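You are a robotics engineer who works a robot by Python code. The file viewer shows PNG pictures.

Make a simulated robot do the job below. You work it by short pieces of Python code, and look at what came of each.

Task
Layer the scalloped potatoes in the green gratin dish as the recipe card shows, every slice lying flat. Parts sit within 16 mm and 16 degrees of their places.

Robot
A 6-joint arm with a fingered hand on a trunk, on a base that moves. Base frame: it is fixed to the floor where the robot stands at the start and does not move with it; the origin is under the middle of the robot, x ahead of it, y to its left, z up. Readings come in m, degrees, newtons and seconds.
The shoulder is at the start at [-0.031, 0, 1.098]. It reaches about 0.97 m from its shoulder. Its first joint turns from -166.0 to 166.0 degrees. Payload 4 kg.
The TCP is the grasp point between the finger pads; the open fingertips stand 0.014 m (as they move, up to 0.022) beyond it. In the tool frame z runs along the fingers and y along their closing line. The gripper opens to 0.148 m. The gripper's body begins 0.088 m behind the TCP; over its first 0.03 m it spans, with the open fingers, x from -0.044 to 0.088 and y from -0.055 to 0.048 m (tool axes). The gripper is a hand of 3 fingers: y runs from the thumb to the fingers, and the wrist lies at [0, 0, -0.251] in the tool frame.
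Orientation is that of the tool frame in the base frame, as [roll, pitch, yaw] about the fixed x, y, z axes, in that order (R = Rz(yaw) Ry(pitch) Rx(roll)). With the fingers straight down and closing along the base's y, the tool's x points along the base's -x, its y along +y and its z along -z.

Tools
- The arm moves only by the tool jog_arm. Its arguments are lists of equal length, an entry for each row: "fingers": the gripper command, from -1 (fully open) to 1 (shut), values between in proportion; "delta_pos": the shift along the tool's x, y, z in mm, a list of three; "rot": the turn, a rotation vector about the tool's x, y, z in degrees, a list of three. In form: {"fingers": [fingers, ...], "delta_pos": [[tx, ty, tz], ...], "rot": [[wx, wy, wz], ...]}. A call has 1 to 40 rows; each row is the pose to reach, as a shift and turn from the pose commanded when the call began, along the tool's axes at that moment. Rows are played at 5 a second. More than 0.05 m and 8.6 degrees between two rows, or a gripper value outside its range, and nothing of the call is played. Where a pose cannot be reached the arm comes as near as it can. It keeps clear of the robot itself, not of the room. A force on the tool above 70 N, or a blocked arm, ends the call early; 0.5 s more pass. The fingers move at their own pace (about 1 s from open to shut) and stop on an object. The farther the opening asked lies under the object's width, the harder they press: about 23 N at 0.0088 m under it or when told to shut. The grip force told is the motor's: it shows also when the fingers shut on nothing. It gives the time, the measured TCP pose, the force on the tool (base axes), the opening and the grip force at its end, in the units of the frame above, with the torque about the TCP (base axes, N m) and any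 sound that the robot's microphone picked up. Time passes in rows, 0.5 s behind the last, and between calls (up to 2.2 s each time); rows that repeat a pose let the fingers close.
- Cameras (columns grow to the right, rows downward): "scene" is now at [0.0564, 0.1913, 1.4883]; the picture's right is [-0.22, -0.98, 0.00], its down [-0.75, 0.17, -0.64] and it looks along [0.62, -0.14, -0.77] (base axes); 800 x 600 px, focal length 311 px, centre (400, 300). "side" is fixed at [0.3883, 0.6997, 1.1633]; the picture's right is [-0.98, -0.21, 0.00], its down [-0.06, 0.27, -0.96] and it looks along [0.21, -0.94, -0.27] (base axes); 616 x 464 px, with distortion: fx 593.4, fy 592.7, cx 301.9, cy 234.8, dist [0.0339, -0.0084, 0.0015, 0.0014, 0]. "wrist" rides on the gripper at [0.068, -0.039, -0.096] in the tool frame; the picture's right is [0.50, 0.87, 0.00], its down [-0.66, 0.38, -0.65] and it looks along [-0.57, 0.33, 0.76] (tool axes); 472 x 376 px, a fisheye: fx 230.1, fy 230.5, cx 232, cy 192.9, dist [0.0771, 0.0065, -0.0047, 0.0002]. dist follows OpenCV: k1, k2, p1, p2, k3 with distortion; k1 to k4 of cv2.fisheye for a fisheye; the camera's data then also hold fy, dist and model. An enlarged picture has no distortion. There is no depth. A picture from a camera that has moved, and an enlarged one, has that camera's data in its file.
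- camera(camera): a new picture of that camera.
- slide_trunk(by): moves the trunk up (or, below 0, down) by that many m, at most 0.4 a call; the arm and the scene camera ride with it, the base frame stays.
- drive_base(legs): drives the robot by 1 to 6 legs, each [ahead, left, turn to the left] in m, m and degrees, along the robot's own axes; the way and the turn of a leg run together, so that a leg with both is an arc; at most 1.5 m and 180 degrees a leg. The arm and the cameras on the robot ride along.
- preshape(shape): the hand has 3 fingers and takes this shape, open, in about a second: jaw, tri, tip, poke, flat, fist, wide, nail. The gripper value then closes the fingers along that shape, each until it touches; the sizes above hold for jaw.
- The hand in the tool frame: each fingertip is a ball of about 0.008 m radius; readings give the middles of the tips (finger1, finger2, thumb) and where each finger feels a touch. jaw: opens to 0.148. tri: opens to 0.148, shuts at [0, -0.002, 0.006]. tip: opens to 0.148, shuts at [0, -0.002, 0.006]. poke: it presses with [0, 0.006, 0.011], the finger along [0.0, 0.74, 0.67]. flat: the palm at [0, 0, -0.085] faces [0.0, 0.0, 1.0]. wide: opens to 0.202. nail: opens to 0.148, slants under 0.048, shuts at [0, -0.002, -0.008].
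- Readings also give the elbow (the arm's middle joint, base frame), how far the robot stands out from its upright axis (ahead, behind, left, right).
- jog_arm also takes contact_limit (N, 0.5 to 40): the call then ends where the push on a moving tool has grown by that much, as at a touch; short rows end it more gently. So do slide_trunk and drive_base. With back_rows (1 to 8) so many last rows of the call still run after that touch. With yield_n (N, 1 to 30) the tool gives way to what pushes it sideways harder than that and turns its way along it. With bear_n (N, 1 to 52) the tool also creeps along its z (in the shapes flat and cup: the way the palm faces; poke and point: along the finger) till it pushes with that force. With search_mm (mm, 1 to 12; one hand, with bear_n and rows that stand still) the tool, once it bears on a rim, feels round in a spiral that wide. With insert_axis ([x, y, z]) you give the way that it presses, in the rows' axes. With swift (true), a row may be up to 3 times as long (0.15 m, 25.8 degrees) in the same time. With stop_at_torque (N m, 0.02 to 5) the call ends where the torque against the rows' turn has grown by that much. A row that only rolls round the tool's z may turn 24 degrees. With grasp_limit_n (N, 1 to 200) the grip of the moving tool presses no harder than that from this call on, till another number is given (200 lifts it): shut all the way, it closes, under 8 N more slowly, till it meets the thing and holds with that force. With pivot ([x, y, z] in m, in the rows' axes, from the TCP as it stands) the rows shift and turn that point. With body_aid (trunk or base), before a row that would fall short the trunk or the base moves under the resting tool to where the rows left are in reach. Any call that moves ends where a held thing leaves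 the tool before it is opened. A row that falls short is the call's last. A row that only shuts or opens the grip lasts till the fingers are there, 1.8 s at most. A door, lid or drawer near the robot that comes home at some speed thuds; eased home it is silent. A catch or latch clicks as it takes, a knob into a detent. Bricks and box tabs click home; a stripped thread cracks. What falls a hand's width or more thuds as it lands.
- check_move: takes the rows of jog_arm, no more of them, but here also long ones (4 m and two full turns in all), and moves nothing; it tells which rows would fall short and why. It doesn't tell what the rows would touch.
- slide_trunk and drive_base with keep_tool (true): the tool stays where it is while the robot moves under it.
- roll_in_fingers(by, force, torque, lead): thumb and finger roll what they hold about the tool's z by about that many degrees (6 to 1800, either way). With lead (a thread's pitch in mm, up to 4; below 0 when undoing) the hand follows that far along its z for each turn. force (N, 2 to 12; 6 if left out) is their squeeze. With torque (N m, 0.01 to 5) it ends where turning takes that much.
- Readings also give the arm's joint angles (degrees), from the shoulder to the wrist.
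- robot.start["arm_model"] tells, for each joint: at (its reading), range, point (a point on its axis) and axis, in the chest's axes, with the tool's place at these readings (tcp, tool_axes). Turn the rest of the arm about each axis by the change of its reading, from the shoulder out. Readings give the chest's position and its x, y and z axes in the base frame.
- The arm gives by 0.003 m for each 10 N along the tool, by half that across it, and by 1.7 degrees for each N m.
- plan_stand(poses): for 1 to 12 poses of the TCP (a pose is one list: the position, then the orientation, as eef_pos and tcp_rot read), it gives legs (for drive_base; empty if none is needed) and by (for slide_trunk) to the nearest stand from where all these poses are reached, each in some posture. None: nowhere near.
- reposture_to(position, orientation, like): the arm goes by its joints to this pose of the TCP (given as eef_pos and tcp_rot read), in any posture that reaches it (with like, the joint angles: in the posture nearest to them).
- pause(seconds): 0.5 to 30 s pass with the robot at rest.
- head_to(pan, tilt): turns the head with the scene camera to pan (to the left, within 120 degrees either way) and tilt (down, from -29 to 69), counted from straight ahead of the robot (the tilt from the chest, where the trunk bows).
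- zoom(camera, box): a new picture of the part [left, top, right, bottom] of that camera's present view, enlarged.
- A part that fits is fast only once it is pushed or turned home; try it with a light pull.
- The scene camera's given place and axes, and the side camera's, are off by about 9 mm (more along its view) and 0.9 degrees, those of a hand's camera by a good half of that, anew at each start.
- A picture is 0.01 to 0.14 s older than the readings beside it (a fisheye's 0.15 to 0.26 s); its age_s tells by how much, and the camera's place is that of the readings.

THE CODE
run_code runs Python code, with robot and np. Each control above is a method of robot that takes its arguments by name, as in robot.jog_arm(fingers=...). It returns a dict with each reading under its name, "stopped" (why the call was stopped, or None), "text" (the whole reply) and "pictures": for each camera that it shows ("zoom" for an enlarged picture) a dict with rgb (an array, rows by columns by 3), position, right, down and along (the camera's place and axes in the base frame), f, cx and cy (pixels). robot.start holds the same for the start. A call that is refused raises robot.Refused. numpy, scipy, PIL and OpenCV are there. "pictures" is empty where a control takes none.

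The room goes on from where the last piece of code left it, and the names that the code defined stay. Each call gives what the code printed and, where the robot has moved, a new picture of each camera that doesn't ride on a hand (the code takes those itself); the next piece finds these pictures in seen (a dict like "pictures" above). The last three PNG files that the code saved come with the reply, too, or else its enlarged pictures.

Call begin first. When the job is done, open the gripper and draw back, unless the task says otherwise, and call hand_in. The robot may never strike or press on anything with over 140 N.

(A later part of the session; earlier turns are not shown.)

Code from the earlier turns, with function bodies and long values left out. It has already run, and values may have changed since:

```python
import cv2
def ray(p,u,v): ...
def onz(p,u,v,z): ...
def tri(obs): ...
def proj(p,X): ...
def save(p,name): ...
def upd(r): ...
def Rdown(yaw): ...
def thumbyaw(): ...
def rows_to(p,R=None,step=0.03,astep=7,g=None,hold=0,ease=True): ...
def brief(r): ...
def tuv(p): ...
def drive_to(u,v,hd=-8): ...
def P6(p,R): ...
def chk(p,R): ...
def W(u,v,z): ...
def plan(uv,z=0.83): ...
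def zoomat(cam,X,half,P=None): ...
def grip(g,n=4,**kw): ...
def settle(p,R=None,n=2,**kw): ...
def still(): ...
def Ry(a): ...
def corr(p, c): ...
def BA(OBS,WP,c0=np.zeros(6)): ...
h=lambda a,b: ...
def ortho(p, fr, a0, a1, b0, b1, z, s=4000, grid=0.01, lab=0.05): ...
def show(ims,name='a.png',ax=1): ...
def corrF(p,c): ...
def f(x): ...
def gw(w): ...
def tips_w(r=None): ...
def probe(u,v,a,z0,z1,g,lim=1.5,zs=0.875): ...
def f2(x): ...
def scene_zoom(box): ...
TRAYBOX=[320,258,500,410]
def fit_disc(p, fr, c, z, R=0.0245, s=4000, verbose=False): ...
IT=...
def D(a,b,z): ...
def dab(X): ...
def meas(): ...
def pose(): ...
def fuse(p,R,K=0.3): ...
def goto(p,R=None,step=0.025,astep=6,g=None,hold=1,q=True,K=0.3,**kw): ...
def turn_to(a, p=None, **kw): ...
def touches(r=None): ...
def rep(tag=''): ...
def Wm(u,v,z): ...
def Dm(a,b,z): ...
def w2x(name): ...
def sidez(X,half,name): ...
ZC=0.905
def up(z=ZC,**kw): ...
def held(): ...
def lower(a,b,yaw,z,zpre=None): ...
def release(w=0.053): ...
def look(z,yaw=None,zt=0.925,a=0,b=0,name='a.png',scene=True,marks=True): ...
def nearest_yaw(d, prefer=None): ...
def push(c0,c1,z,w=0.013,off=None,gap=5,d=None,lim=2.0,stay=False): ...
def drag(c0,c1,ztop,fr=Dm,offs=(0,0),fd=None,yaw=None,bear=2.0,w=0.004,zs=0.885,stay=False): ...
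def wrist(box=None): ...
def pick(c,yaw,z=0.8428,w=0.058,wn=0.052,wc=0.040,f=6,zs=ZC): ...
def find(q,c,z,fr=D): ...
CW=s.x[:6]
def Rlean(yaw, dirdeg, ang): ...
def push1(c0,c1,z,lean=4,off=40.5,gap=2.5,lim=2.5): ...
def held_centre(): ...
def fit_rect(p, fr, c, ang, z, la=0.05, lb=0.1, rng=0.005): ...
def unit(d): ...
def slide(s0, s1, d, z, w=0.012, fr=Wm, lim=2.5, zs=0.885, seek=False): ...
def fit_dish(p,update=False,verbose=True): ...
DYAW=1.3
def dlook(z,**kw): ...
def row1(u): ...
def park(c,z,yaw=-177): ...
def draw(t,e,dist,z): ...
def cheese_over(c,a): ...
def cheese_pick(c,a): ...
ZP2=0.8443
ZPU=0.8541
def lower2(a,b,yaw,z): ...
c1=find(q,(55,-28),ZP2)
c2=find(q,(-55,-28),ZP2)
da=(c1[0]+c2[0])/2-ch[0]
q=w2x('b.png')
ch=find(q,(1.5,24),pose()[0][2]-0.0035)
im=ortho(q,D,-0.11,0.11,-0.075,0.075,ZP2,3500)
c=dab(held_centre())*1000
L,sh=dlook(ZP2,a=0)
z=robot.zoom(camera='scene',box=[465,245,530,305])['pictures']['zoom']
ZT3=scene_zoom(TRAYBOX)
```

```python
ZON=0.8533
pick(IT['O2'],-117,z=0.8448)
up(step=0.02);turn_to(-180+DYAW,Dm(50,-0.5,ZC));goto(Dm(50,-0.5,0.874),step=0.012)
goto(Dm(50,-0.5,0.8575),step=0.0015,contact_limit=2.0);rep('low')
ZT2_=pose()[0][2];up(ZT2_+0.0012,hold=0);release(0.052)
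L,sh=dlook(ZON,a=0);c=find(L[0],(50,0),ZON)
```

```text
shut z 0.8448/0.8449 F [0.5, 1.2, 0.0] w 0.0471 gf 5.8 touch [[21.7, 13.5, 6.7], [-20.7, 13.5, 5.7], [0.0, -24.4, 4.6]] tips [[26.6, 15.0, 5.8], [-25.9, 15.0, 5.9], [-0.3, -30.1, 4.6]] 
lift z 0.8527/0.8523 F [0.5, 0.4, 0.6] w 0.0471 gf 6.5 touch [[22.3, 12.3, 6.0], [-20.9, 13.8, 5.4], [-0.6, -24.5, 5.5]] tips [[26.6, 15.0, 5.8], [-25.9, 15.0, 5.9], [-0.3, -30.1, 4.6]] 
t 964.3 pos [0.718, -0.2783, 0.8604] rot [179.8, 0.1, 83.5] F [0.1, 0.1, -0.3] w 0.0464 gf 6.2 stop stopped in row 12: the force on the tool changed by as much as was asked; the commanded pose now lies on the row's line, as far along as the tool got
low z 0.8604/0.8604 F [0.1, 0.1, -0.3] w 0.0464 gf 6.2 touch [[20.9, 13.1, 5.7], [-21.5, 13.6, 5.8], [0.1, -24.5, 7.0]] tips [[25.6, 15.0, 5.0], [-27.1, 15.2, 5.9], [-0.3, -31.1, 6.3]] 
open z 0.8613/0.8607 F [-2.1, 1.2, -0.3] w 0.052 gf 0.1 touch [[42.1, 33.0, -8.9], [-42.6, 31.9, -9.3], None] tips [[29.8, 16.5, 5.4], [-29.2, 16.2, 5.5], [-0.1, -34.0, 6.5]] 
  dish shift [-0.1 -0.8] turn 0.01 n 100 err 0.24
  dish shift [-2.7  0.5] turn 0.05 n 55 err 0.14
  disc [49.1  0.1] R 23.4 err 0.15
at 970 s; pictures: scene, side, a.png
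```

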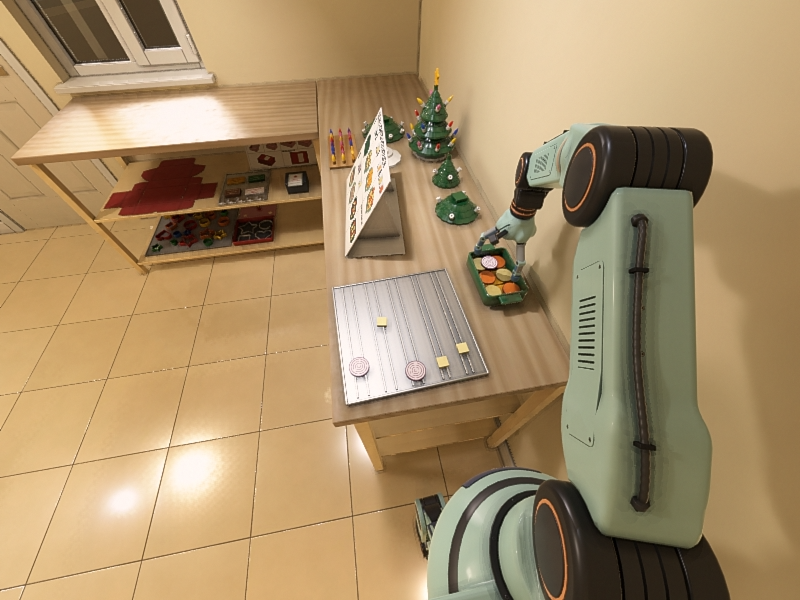

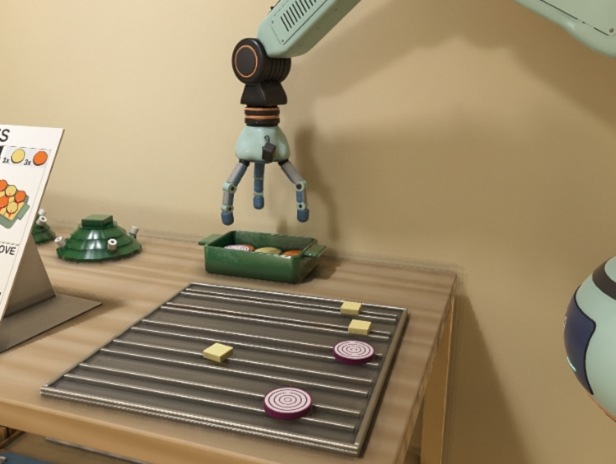

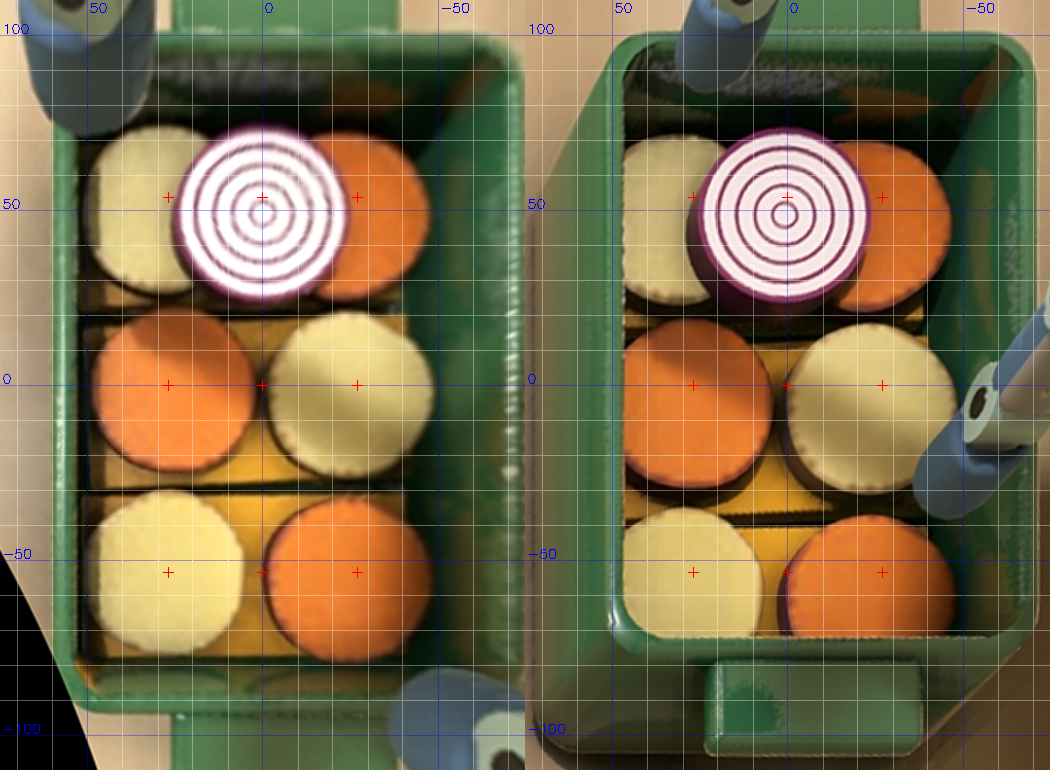

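```python
ZON=0.8535;ZPU3=0.8622
push((49,0),(56,0),ZPU3,w=0.018,off=38.5,gap=3,lim=2.5)
pick(IT['O1'],-237,z=0.8448)
lower2(-48,0,-240,0.8616);release(0.052)
push((-47.5,0),(-56,0),ZPU3,w=0.018,off=38.5,gap=3,lim=2.5)
L,sh=dlook(ZON,a=0)
for c in [(55,0),(-55,0)]:find(L[0],c,ZON)
```

```text
pushed z 0.8625/0.8632 F [1.0, 0.1, 0.0] w 0.0177 gf 0.1 touch None tips [[14.7, 8.8, 6.1], [-15.1, 8.9, 5.9], [0.0, -17.1, 6.3]] 
shut z 0.8447/0.8446 F [-0.3, 0.0, -0.7] w 0.0466 gf 6.1 touch [[20.6, 12.7, 5.6], [-23.2, 11.7, 5.6], [0.5, -25.5, 4.6]] tips [[26.4, 15.1, 6.4], [-26.7, 14.6, 5.9], [-0.6, -30.9, 5.1]] 
lift z 0.8525/0.8521 F [-0.1, -0.1, 1.1] w 0.0466 gf 5.8 touch [[21.0, 11.8, 6.5], [-22.2, 12.5, 5.6], [0.6, -24.8, 5.4]] tips [[26.4, 15.1, 6.4], [-26.7, 14.6, 5.9], [-0.6, -30.9, 5.1]] 
low z 0.8615/0.8613 F [-0.3, 0.9, -0.2] w 0.0466 gf 5.2 touch [[21.1, 13.0, 5.3], [-22.0, 11.8, 6.7], [0.5, -25.0, 4.5]] tips [[26.4, 15.1, 6.4], [-26.7, 14.6, 5.9], [-0.6, -30.9, 5.1]] 
open z 0.8615/0.8615 F [0.5, 0.2, 0.4] w 0.0512 gf 0.1 touch [None, [-50.1, 19.8, -8.1], None] tips [[28.6, 15.8, 6.1], [-28.9, 17.5, 6.0], [-0.1, -33.3, 5.4]] 
pushed z 0.8624/0.8630 F [0.4, -0.7, -1.0] w 0.0181 gf 0.0 touch None tips [[14.7, 8.2, 6.8], [-13.5, 8.6, 5.6], [-0.1, -15.7, 6.3]] 
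  dish shift [ 1.3 -0.8] turn 0.13 n 98 err 0.26
  dish shift [-2.6  0.5] turn 0.01 n 50 err 0.11
  disc [53.6 -0.4] R 23.3 err 0.20
  disc [-53.6  -0.4] R 23.2 err 0.10
at 1013 s; pictures: scene, side, a.png
```

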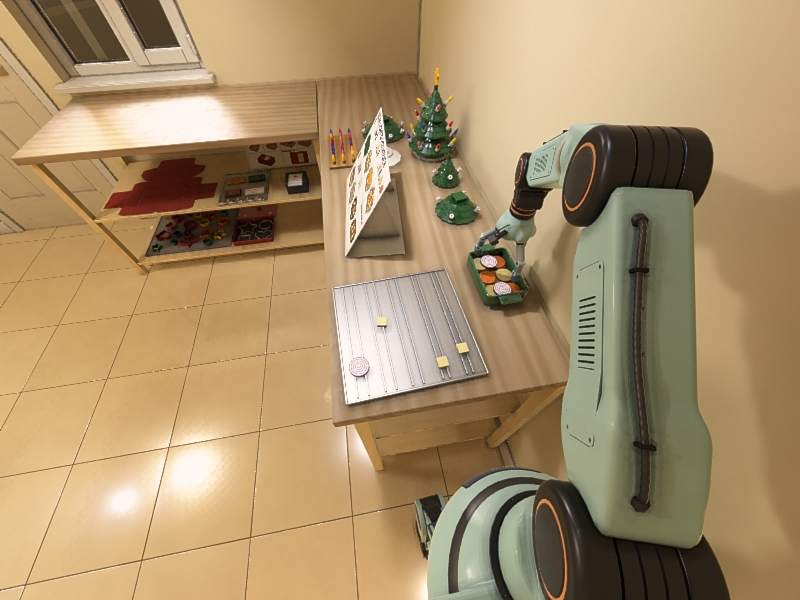

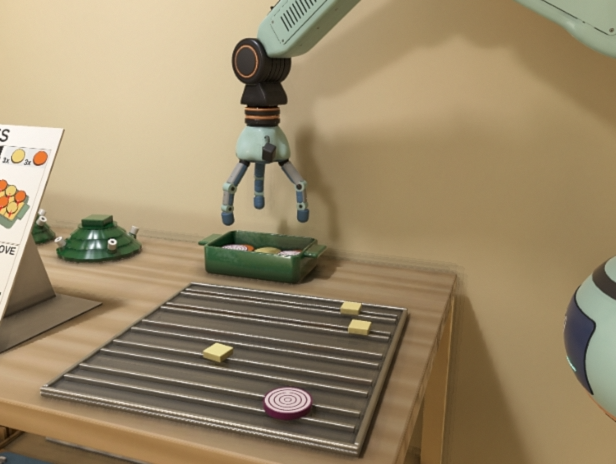

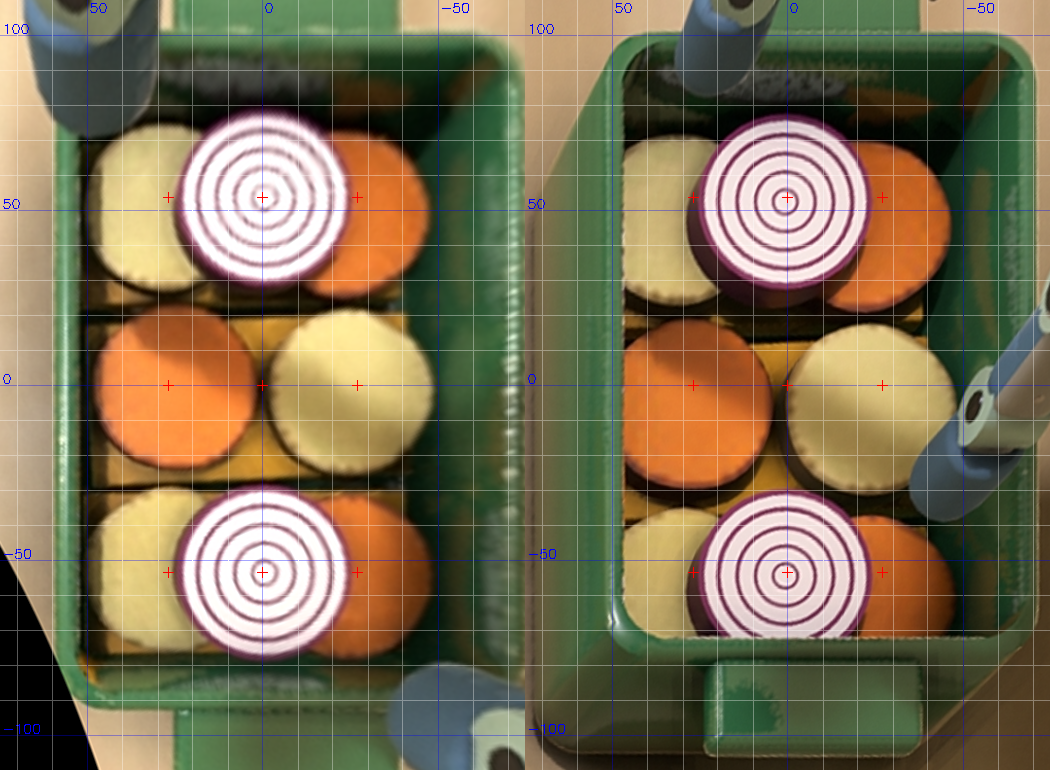

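```python
pick(IT['O3'],-177,z=0.8452)
lower2(0,0,-150,0.8683);still();q=w2x('b.png')
c1=find(q,(53.6,0),ZON);c2=find(q,(-53.6,0),ZON);ch=find(q,(0,0),pose()[0][2]-0.0035)
print('held',dab(held_centre())*1000)
dd=(c1+c2)/2-ch;print('dd',dd)
show([ortho(q,D,-0.11,0.11,-0.075,0.075,z,3500) for z in (ZON,pose()[0][2]-0.0035)])
```

```text
shut z 0.8450/0.8449 F [-1.3, -0.1, 0.2] w 0.046 gf 6.2 touch [[21.5, 12.6, 5.7], [-21.9, 11.9, 5.8], [-0.9, -24.3, 6.2]] tips [[26.9, 16.3, 5.1], [-27.2, 16.3, 5.9], [-0.2, -29.9, 6.3]] 
lift z 0.8526/0.8517 F [-0.5, -0.4, 0.1] w 0.046 gf 6.6 touch [[22.1, 13.2, 6.0], [-21.0, 12.2, 5.7], [-0.6, -23.6, 5.9]] tips [[26.9, 16.3, 5.1], [-27.2, 16.3, 5.9], [-0.2, -29.9, 6.3]] 
low z 0.8683/0.8683 F [-0.2, -0.5, -0.4] w 0.0465 gf 6.3 touch [[21.5, 11.7, 5.0], [-21.2, 12.7, 4.8], [-0.3, -24.0, 6.4]] tips [[27.4, 15.2, 5.0], [-26.9, 14.5, 5.0], [-0.2, -29.9, 6.3]] 
  disc [52.9  0.5] R 23.1 err 0.17
  disc [-53.5   1.1] R 23.6 err 0.34
  disc [0.5 0.7] R 23.1 err 0.09
held [-0.3209  0.2667]
dd [-0.8369  0.1212]
at 1034 s; pictures: scene, side, b.png, a.png
```

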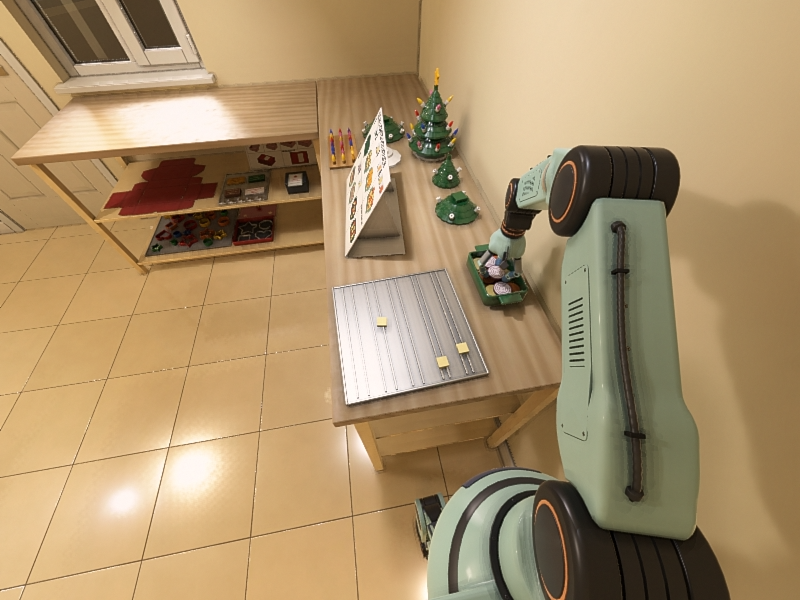

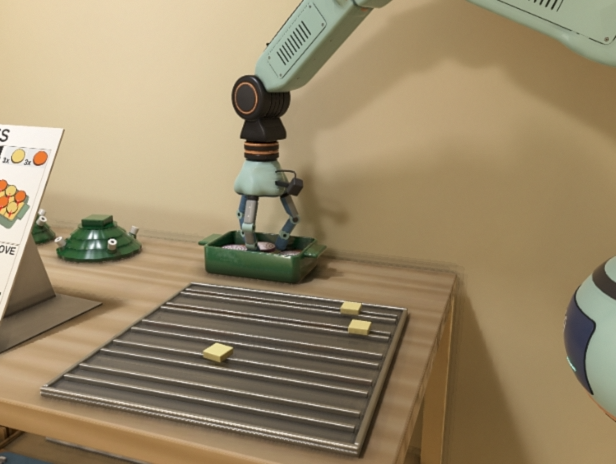

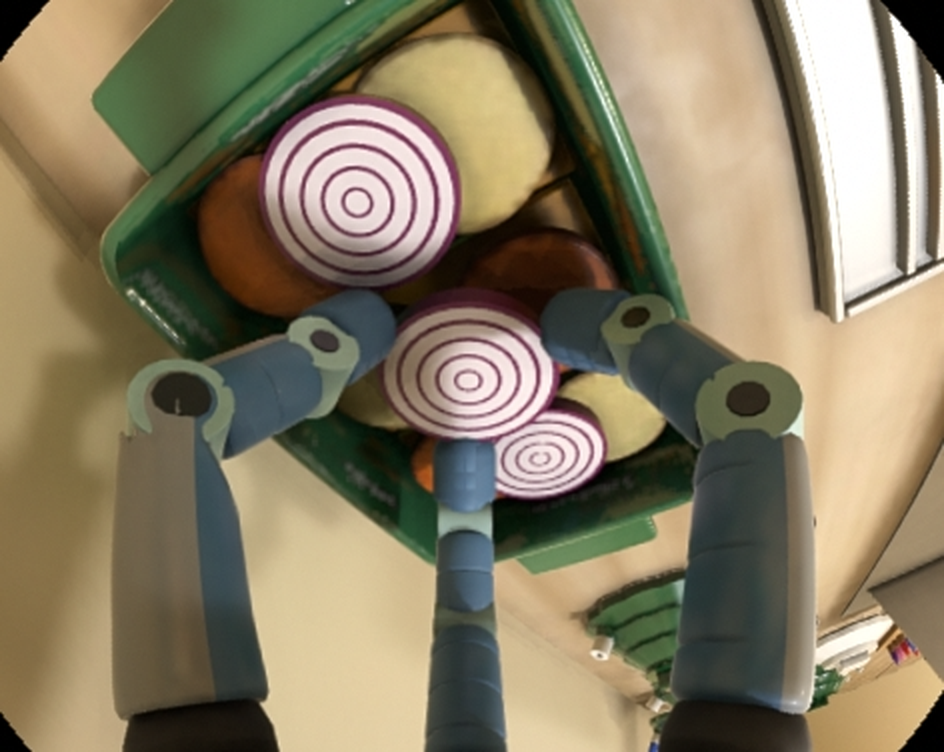

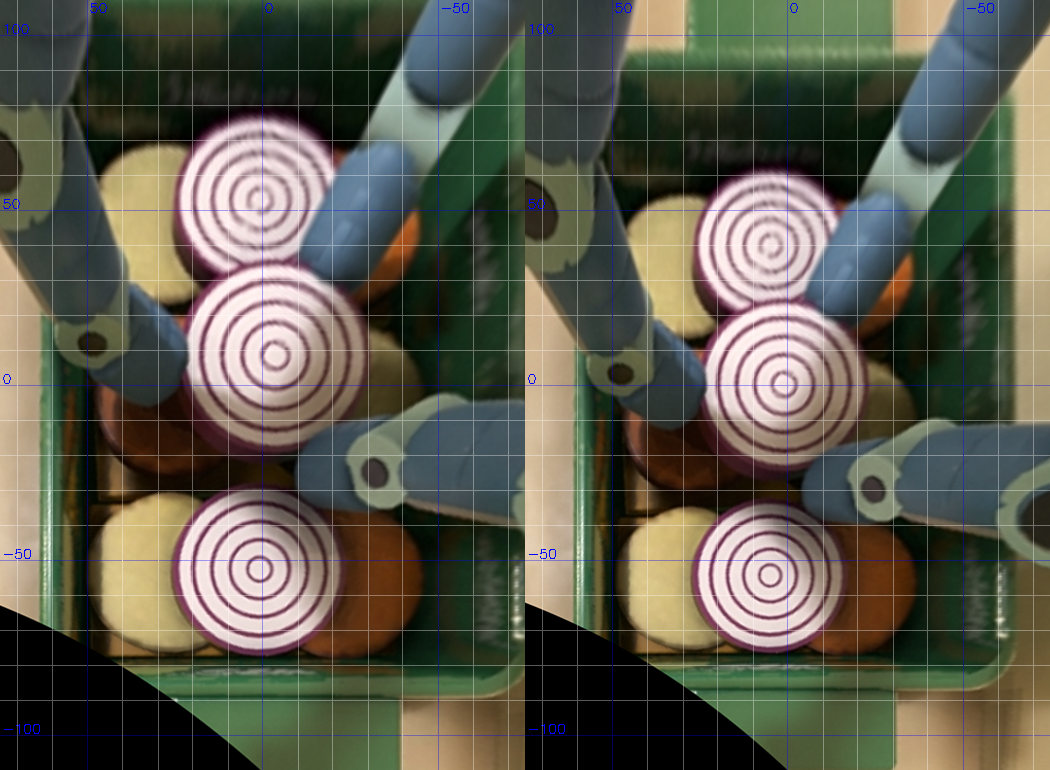

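```python
goto(Dm(-0.4,-0.3,0.8675),step=0.001,contact_limit=2)
release(0.052)
L,sh=dlook(ZON,a=0)
for c in [(54,0),(-54,0),(0,0)]:find(L[0],c,ZON)
ZT3=scene_zoom(TRAYBOX);ZB=0.8425
BU={}
for k,c,a in [('B1',(247,-134),-10),('B2',(108,-264),2),('B3',(136,-322.5),2)]:BU[k]=fit_rect(ZT3,W,np.array(c)/1000,a,ZB,0.025,0.025,rng=0.003)
z=robot.zoom(camera='scene',box=[465,245,530,305])['pictures']['zoom'];save(z,'b.png')
```

```text
open z 0.8674/0.8677 F [0.7, 0.3, 1.1] w 0.0519 gf 0.1 touch None tips [[29.7, 17.0, 6.0], [-28.7, 17.3, 6.3], [0.3, -34.3, 6.2]] 
  dish shift [-0.3 -0.8] turn 0.25 n 99 err 0.29
  dish shift [-2.7  0.5] turn 0.03 n 54 err 0.15
  disc [53.2  0.1] R 23.4 err 0.13
  disc [-54.6   0. ] R 23.4 err 0.12
  disc [-0.9 -0.8] R 23.4 err 0.11
  rect [ 247.  -133.8] ang -9.5 [25.3 25.2] err 0.05
  rect [ 107.6 -264.2] ang 3.2 [25.6 25.2] err 0.02
  rect [ 135.6 -322.8] ang 3.1 [25.5 25.5] err 0.12
at 1040 s; pictures: scene, side, a.png, b.png
```

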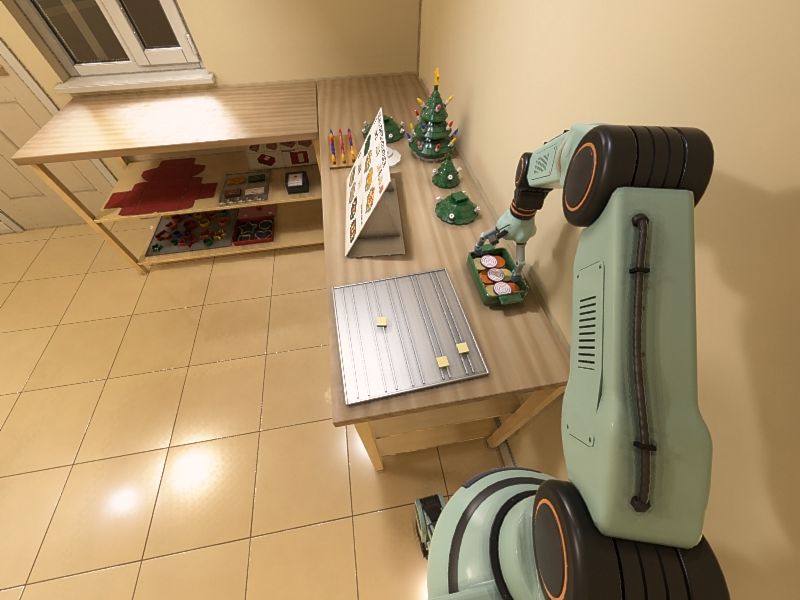

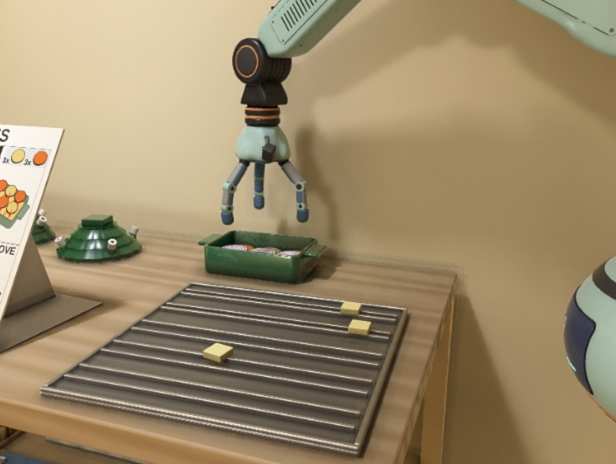

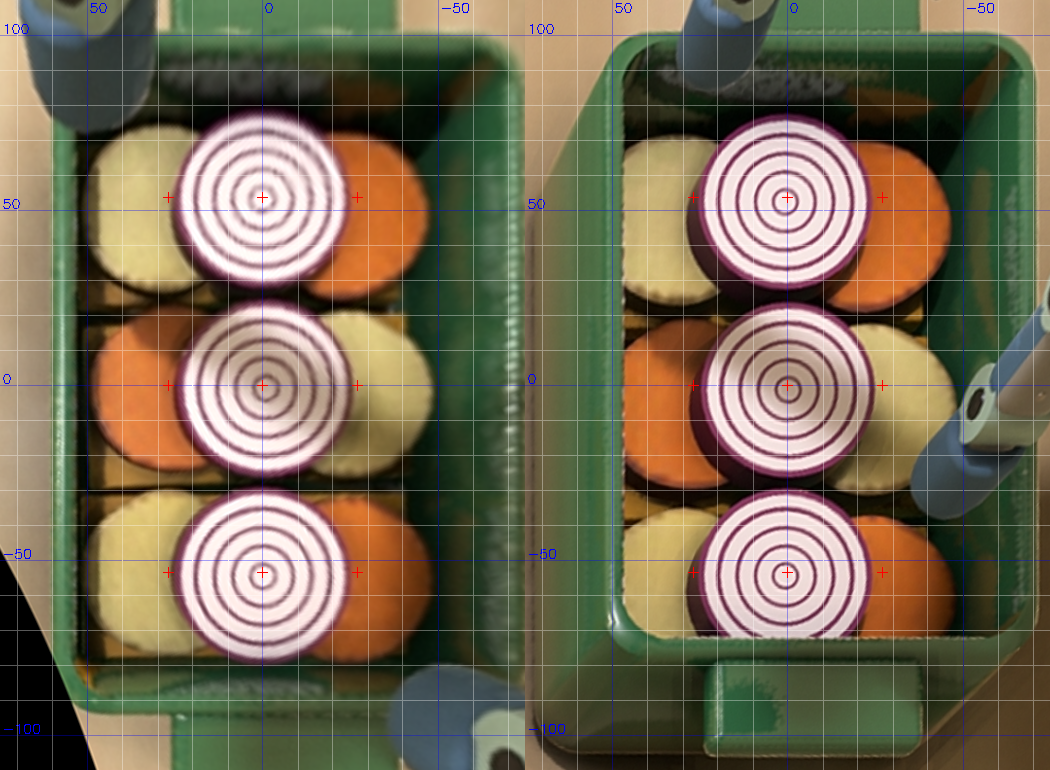

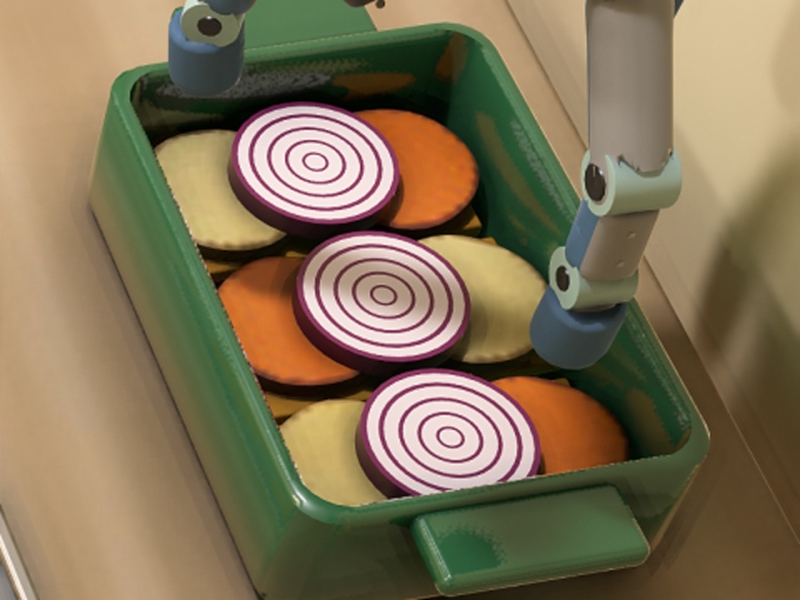

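```python
def butter_pick(c,a,single,z=0.8450,yaw=None):
    e=unit(single);t=c-2.5*e
    yaw=nearest_yaw(single,-177) if yaw is None else yaw
    if pose()[0][2]<ZC-0.002:up(ZC)
    turn_to(yaw,Wm(*t,ZC),g=gw(0.042));goto(Wm(*t,0.864),step=0.015);still()
    q=corr(wrist(),CW);c2,a2=fit_rect(q,W,c/1000,a,ZB,0.0255,0.0255,rng=0.004)
    if np.linalg.norm(c2-c)<4:t=(c+2*c2)/3-2.5*e
    goto(Wm(*t,0.860),hold=0)
    goto(Wm(*t,z),step=0.002,contact_limit=2.0);rep('down')
    if pose()[0][2]>z+0.003:raise RuntimeError('high')
    grip(gw(0.020),6,grasp_limit_n=5);rep('shut')
    goto(pose()[0]+[0,0,0.006],step=0.003);rep('lift')
    upd(robot.pause(seconds=1.5));rep('wait')
    q=w2x('b.png');ch,ah=fit_rect(q,W,c/1000,a,ZB+0.006,0.0255,0.0255,rng=0.004)
    off=ch-tuv(pose()[0])*1000;print('offset in hand',off@e,off@unit(single+90),'angle',ah-a)
    sidez(Wm(*c,0.85),50,'c.png')
    return off@e,off@unit(single+90),ah-a
c,a=BU['B2'];HO=butter_pick(c,a,a+180)
```

```text
rect [ 107.3 -265. ] ang 3.1 [25.5 25.9] err 0.12
t 1048.7 pos [0.4681, -0.025, 0.8478] rot [-179.8, 0.2, 85.2] F [-0.1, -0.1, 0.0] w 0.0433 gf 0.1 stop stopped in row 8: the force on the tool changed by as much as was asked; the commanded pose now lies on the row's line, as far along as the tool got
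down z 0.8478/0.8478 F [-0.1, -0.1, 0.0] w 0.0433 gf 0.1 touch [None, None, [-5.0, -31.3, 15.0]] tips [[25.0, 15.0, 5.6], [-24.6, 15.6, 6.7], [0.0, -29.2, 6.0]] 
shut z 0.8478/0.8478 F [0.5, 0.0, -0.2] w 0.0343 gf 4.7 touch [[13.3, 10.2, 5.1], [-13.1, 10.6, 4.9], [-0.4, -15.9, 6.4]] tips [[19.1, 11.0, 5.5], [-19.2, 11.5, 4.6], [-0.8, -21.9, 5.0]] 
lift z 0.8537/0.8533 F [1.0, 0.3, -0.4] w 0.0338 gf 5.5 touch [[12.5, 10.4, 5.2], [-13.4, 10.2, 4.9], [-0.5, -16.3, 5.9]] tips [[19.1, 11.0, 5.5], [-19.2, 11.5, 4.6], [-0.8, -21.9, 5.0]] 
wait z 0.8537/0.8532 F [0.3, -0.4, -0.8] w 0.0338 gf 4.9 touch [[13.8, 9.9, 4.8], [-12.5, 10.1, 4.7], [0.0, -15.5, 6.6]] tips [[19.1, 11.0, 5.5], [-19.2, 11.5, 4.6], [-0.8, -21.9, 5.0]] 
  rect [ 108.1 -267.6] ang 1.8 [25.2 25.6] err 0.15
offset in hand 2.0855856695557002 3.318415778230179 angle -1.4832996933250542
at 1054 s; pictures: scene, side, b.png, c.png
```

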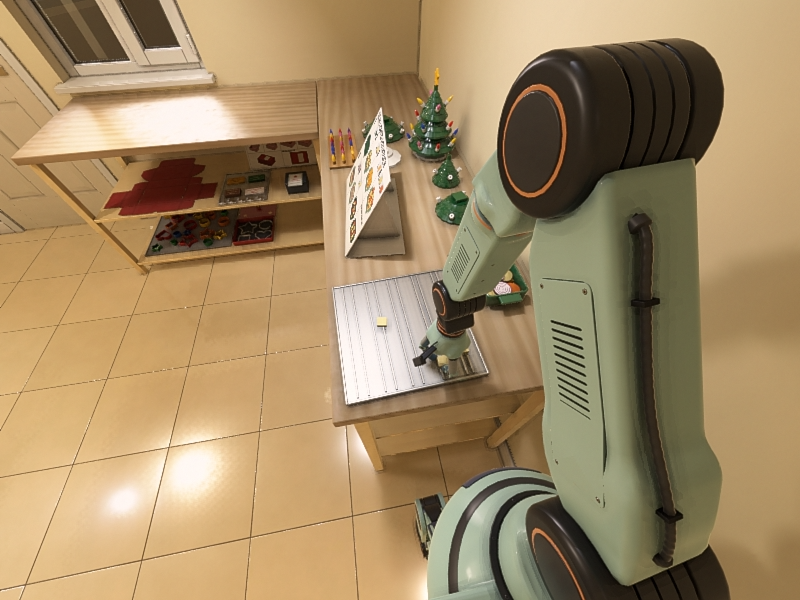

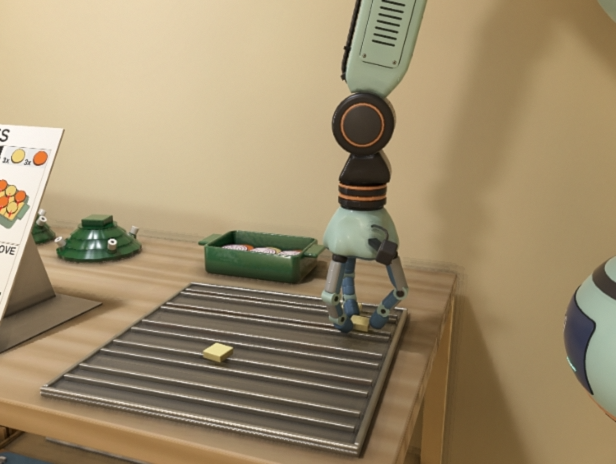

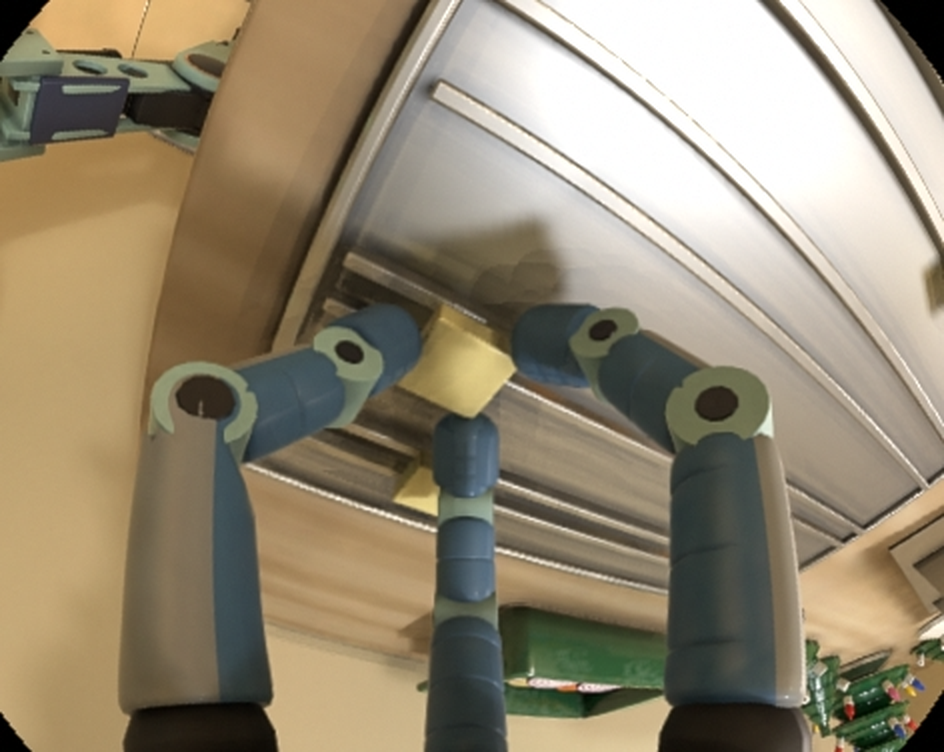

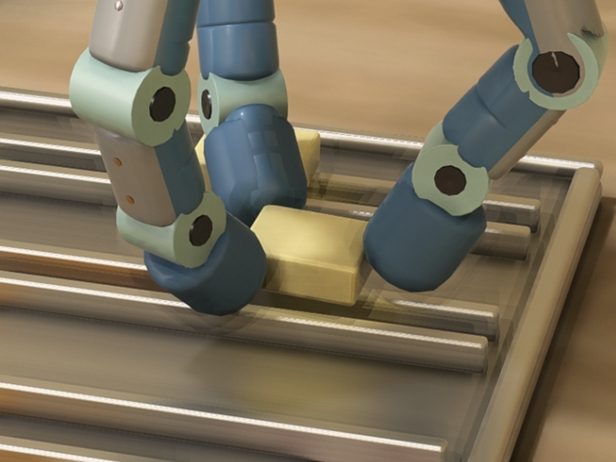

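```python
def butter_place(a,single,HO,back=2.7):
    up(step=0.012);rep('up');assert held()
    t=np.array([a,-0.3])-back*unit(single)
    yaw=nearest_yaw(single+DYAW-0.7*HO[2],-200)
    turn_to(yaw,Dm(*t,ZC),step=0.02,astep=5);assert held()
    goto(Dm(*t,0.879),step=0.010)
    goto(Dm(*t,0.8675),step=0.001,contact_limit=1.8);rep('low')
    up(pose()[0][2]+0.0006,hold=0);release(0.041);up(0.89,step=0.005)
butter_place(52,180,HO)
ZBT=0.8635
L,sh=dlook(ZBT,a=0);fit_rect(L[0],D,(0.052,0),0,ZBT,0.0255,0.0255,rng=0.004)
```

```text
up z 0.9049/0.9047 F [0.6, -0.4, 0.1] w 0.0338 gf 5.2 touch [[13.3, 9.9, 5.1], [-12.5, 10.3, 4.3], [0.2, -16.1, 6.2]] tips [[19.1, 11.0, 5.5], [-19.2, 11.5, 4.6], [-0.8, -21.9, 5.0]] 
low z 0.8675/0.8676 F [0.5, 0.9, -0.1] w 0.031 gf 5.0 touch [[12.5, 11.6, 6.7], [-13.0, 10.5, 7.0], [-0.6, -15.9, 6.1]] tips [[19.0, 11.6, 6.2], [-19.1, 12.3, 5.0], [-0.8, -21.9, 5.0]] 
open z 0.8680/0.8675 F [-0.8, -0.5, -0.4] w 0.0409 gf 0.1 touch [None, [-37.8, 26.5, -2.7], None] tips [[24.4, 14.2, 6.0], [-24.2, 13.6, 5.2], [0.0, -27.3, 5.8]] 
  dish shift [ 0.9 -1.8] turn 0.12 n 99 err 0.41
  dish shift [-2.6  0.5] turn 0.04 n 55 err 0.13
  rect [53.  -0.4] ang -0.0 [26.  25.9] err 0.18
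at 1071 s; pictures: scene, side, a.png
```

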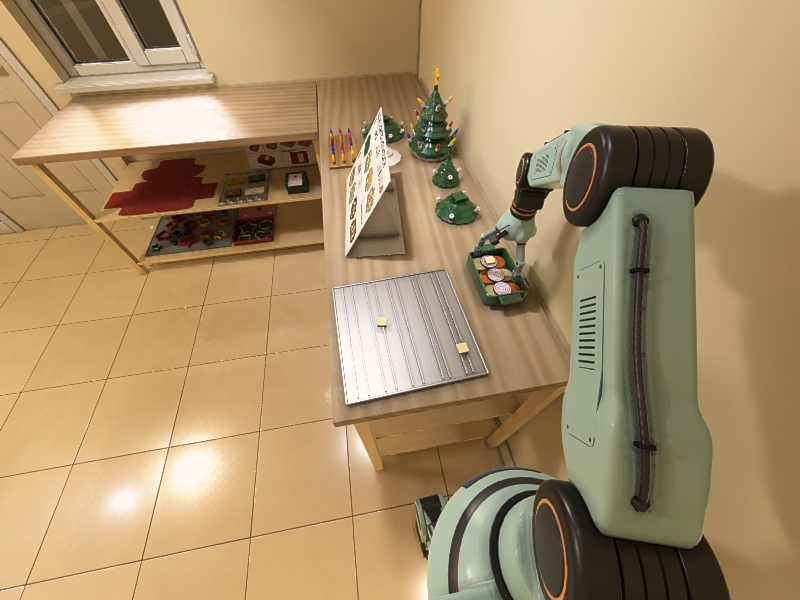

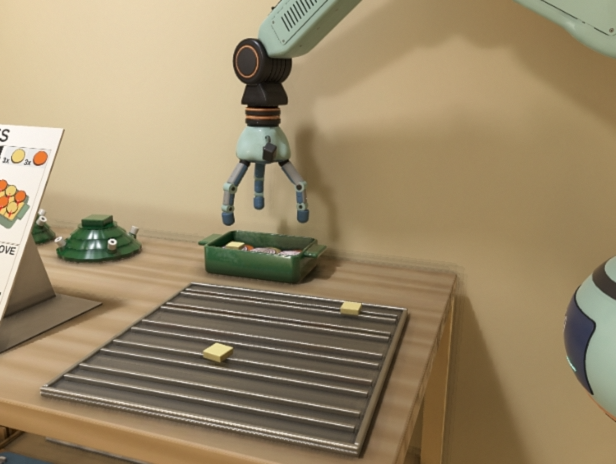

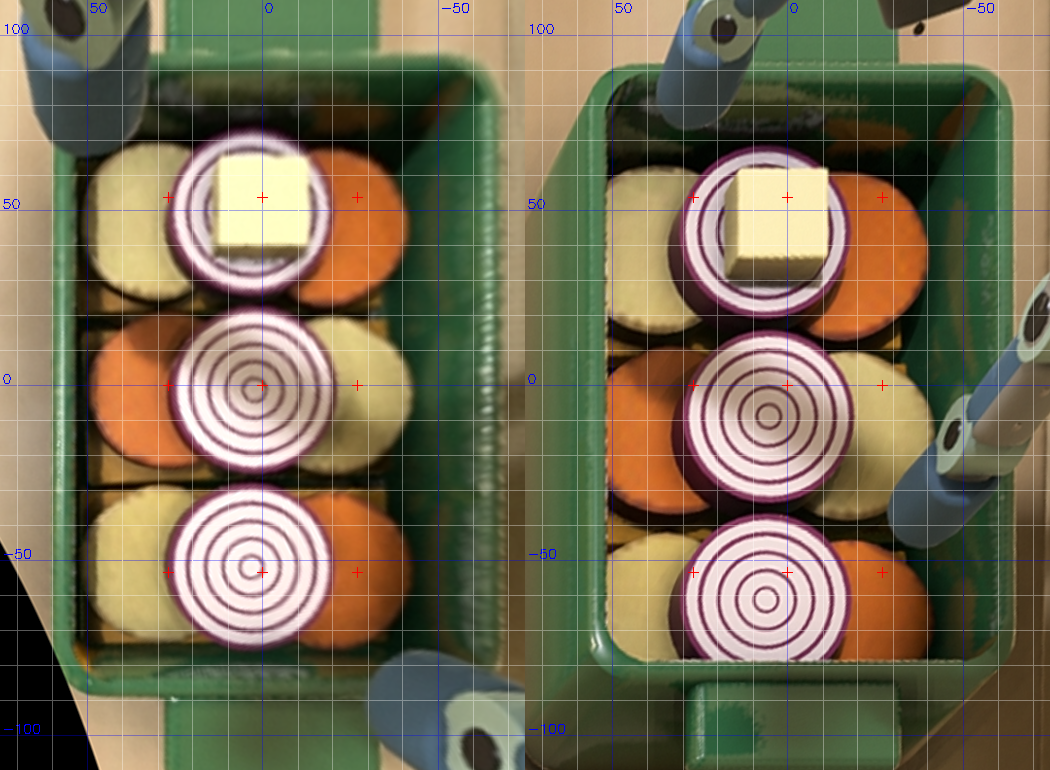

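```python
c,a=BU['B3'];HO=butter_pick(c,a,a+180,z=0.8458)
assert held() and abs(HO[2])<10
butter_place(-52,0,HO)
L,sh=dlook(ZBT,a=0)
for a_ in (0.052,-0.052):fit_rect(L[0],D,(a_,0),0,ZBT,0.0255,0.0255,rng=0.004)
```

```text
rect [ 134.7 -323.1] ang 2.9 [25.3 25.7] err 0.11
down z 0.8457/0.8456 F [0.3, -0.6, -0.7] w 0.0423 gf 0.0 touch None tips [[25.3, 15.2, 5.5], [-25.2, 14.0, 5.3], [-0.5, -29.4, 6.1]] 
shut z 0.8457/0.8457 F [1.0, 0.1, 0.8] w 0.0273 gf 4.9 touch [[12.3, 10.1, 6.2], [-13.9, 10.4, 6.8], [0.0, -13.6, 4.1]] tips [[18.1, 9.6, 5.8], [-19.0, 9.5, 5.5], [0.3, -18.3, 5.2]] 
lift z 0.8518/0.8519 F [0.7, -0.7, -0.2] w 0.0273 gf 5.0 touch [[13.1, 9.8, 6.0], [-13.7, 10.6, 6.5], [0.4, -12.8, 4.4]] tips [[18.1, 9.6, 5.8], [-19.0, 9.5, 5.5], [0.3, -18.3, 5.2]] 
wait z 0.8518/0.8518 F [-0.9, -0.4, 0.0] w 0.0272 gf 5.1 touch [[12.6, 10.3, 6.0], [-12.7, 9.9, 5.7], [0.2, -13.5, 5.2]] tips [[18.1, 9.6, 5.8], [-19.2, 9.7, 4.8], [0.1, -20.3, 5.4]] 
  rect [ 137.6 -323. ] ang 3.7 [24.8 25.9] err 0.18
offset in hand -0.16480518500389046 0.11790460204573378 angle 0.5875636090407568
up z 0.9049/0.9045 F [0.0, 0.4, -0.5] w 0.0272 gf 5.1 touch [[13.0, 10.3, 6.4], [-12.5, 9.6, 5.9], [0.7, -12.6, 4.9]] tips [[18.1, 9.6, 5.8], [-19.2, 9.7, 4.8], [0.1, -20.3, 5.4]] 
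low z 0.8678/0.8685 F [0.5, -0.6, -0.6] w 0.0256 gf 5.4 touch [[13.2, 8.8, 6.6], [-13.3, 9.7, 6.4], [-0.9, -13.8, 5.4]] tips [[17.8, 9.8, 6.5], [-19.2, 9.7, 4.8], [-0.5, -19.6, 5.8]] 
open z 0.8684/0.8689 F [0.7, -0.7, 0.2] w 0.0412 gf 0.1 touch [None, [-40.9, 16.2, -1.2], None] tips [[24.6, 14.6, 6.4], [-24.3, 15.4, 5.7], [-0.4, -29.1, 5.8]] 
  dish shift [-0.1  0.7] turn 0.24 n 100 err 0.33
  dish shift [-2.7  0.5] turn 0.04 n 53 err 0.13
  rect [52.3  1.8] ang 0.3 [26.1 26.1] err 0.20
  rect [-53.   0.] ang 8.6 [29.3 31.7] err 0.57
at 1101 s; pictures: scene, side, b.png, c.png, a.png
```

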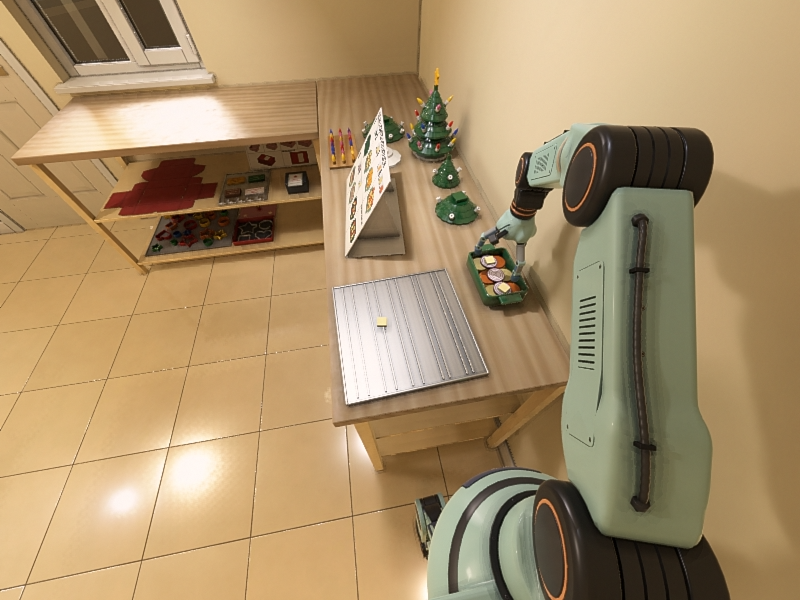

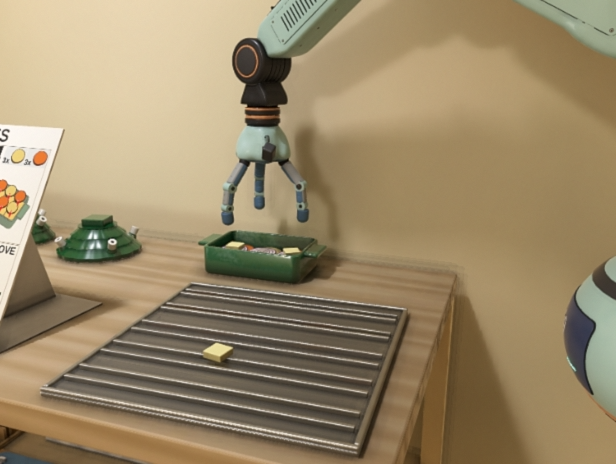

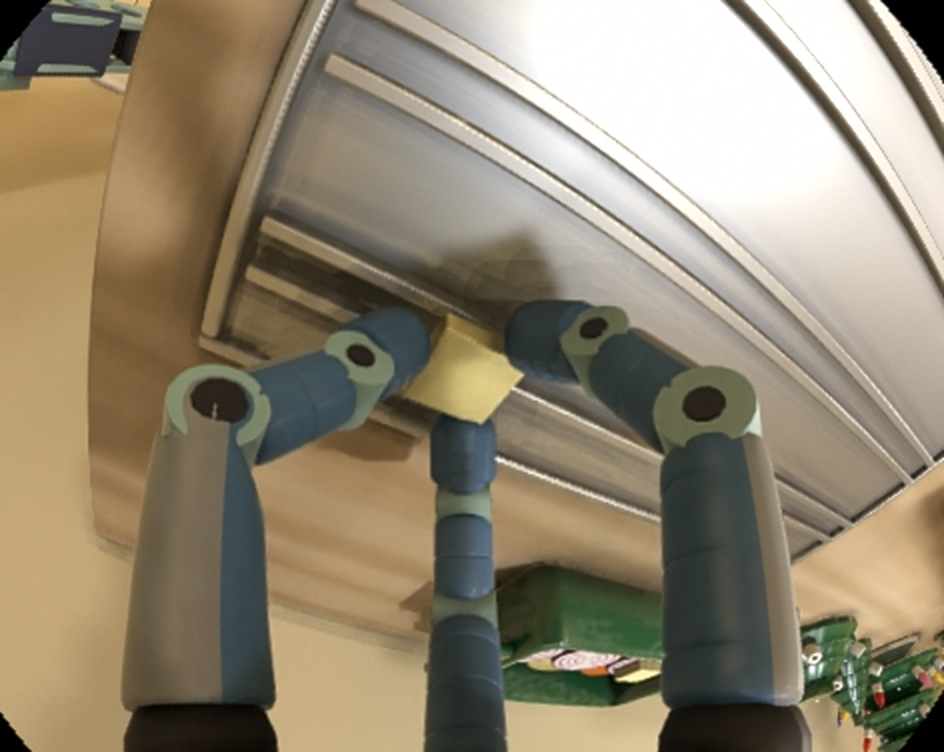

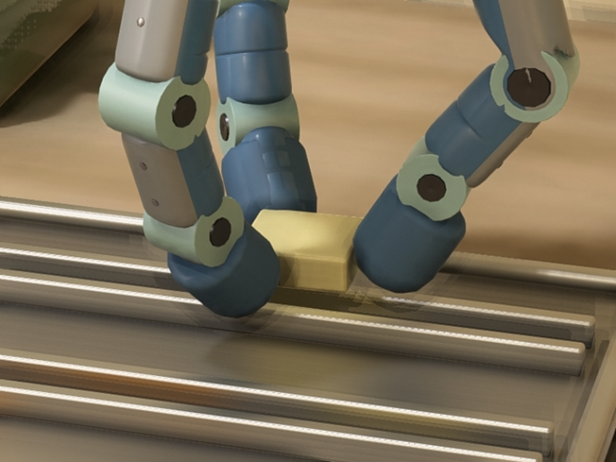

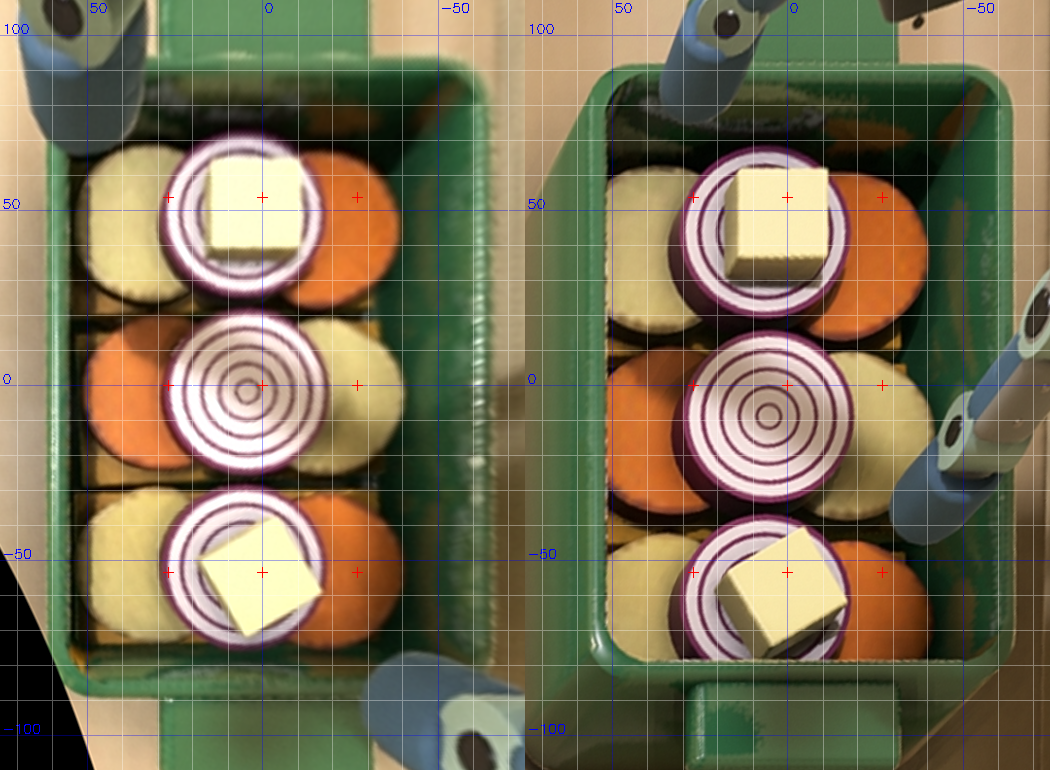

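```python
c,a=fit_rect(L[0],D,(-0.0545,0),30,ZBT,0.0255,0.0255,rng=0.003)
c=c-sh[:2];print(c,a)
t=c-1.0*unit(a+90)+[0.7,0]
turn_to(a+90-240+DYAW,Dm(*t,0.90),g=gw(0.0395));goto(Dm(*t,0.884),step=0.01);still()
q=corr(wrist(),CW);c2,a2=fit_rect(q,D,c/1000,a,ZBT,0.0255,0.0255,rng=0.003)
if np.linalg.norm(c2-c)<3:t=c2-1.0*unit(a+90)+[0.7,0]
goto(Dm(*t,0.881),hold=0)
goto(Dm(*t,0.8675),step=0.001,contact_limit=1.8);rep('down')
still();w2x('b.png')
```

```text
rect [-54.2  -0.4] ang 30.7 [25.7 27.3] err 0.18
[-54.0037  -1.1249] 30.685652453646135
  rect [-54.8  -1.1] ang 31.7 [26.2 25.5] err 0.19
down z 0.8673/0.8668 F [-0.3, -0.1, -0.1] w 0.0397 gf 0.1 touch None tips [[23.9, 13.7, 6.1], [-24.7, 13.6, 5.8], [-0.3, -27.8, 6.2]]
at 1110 s; pictures: scene, side, b.png
```

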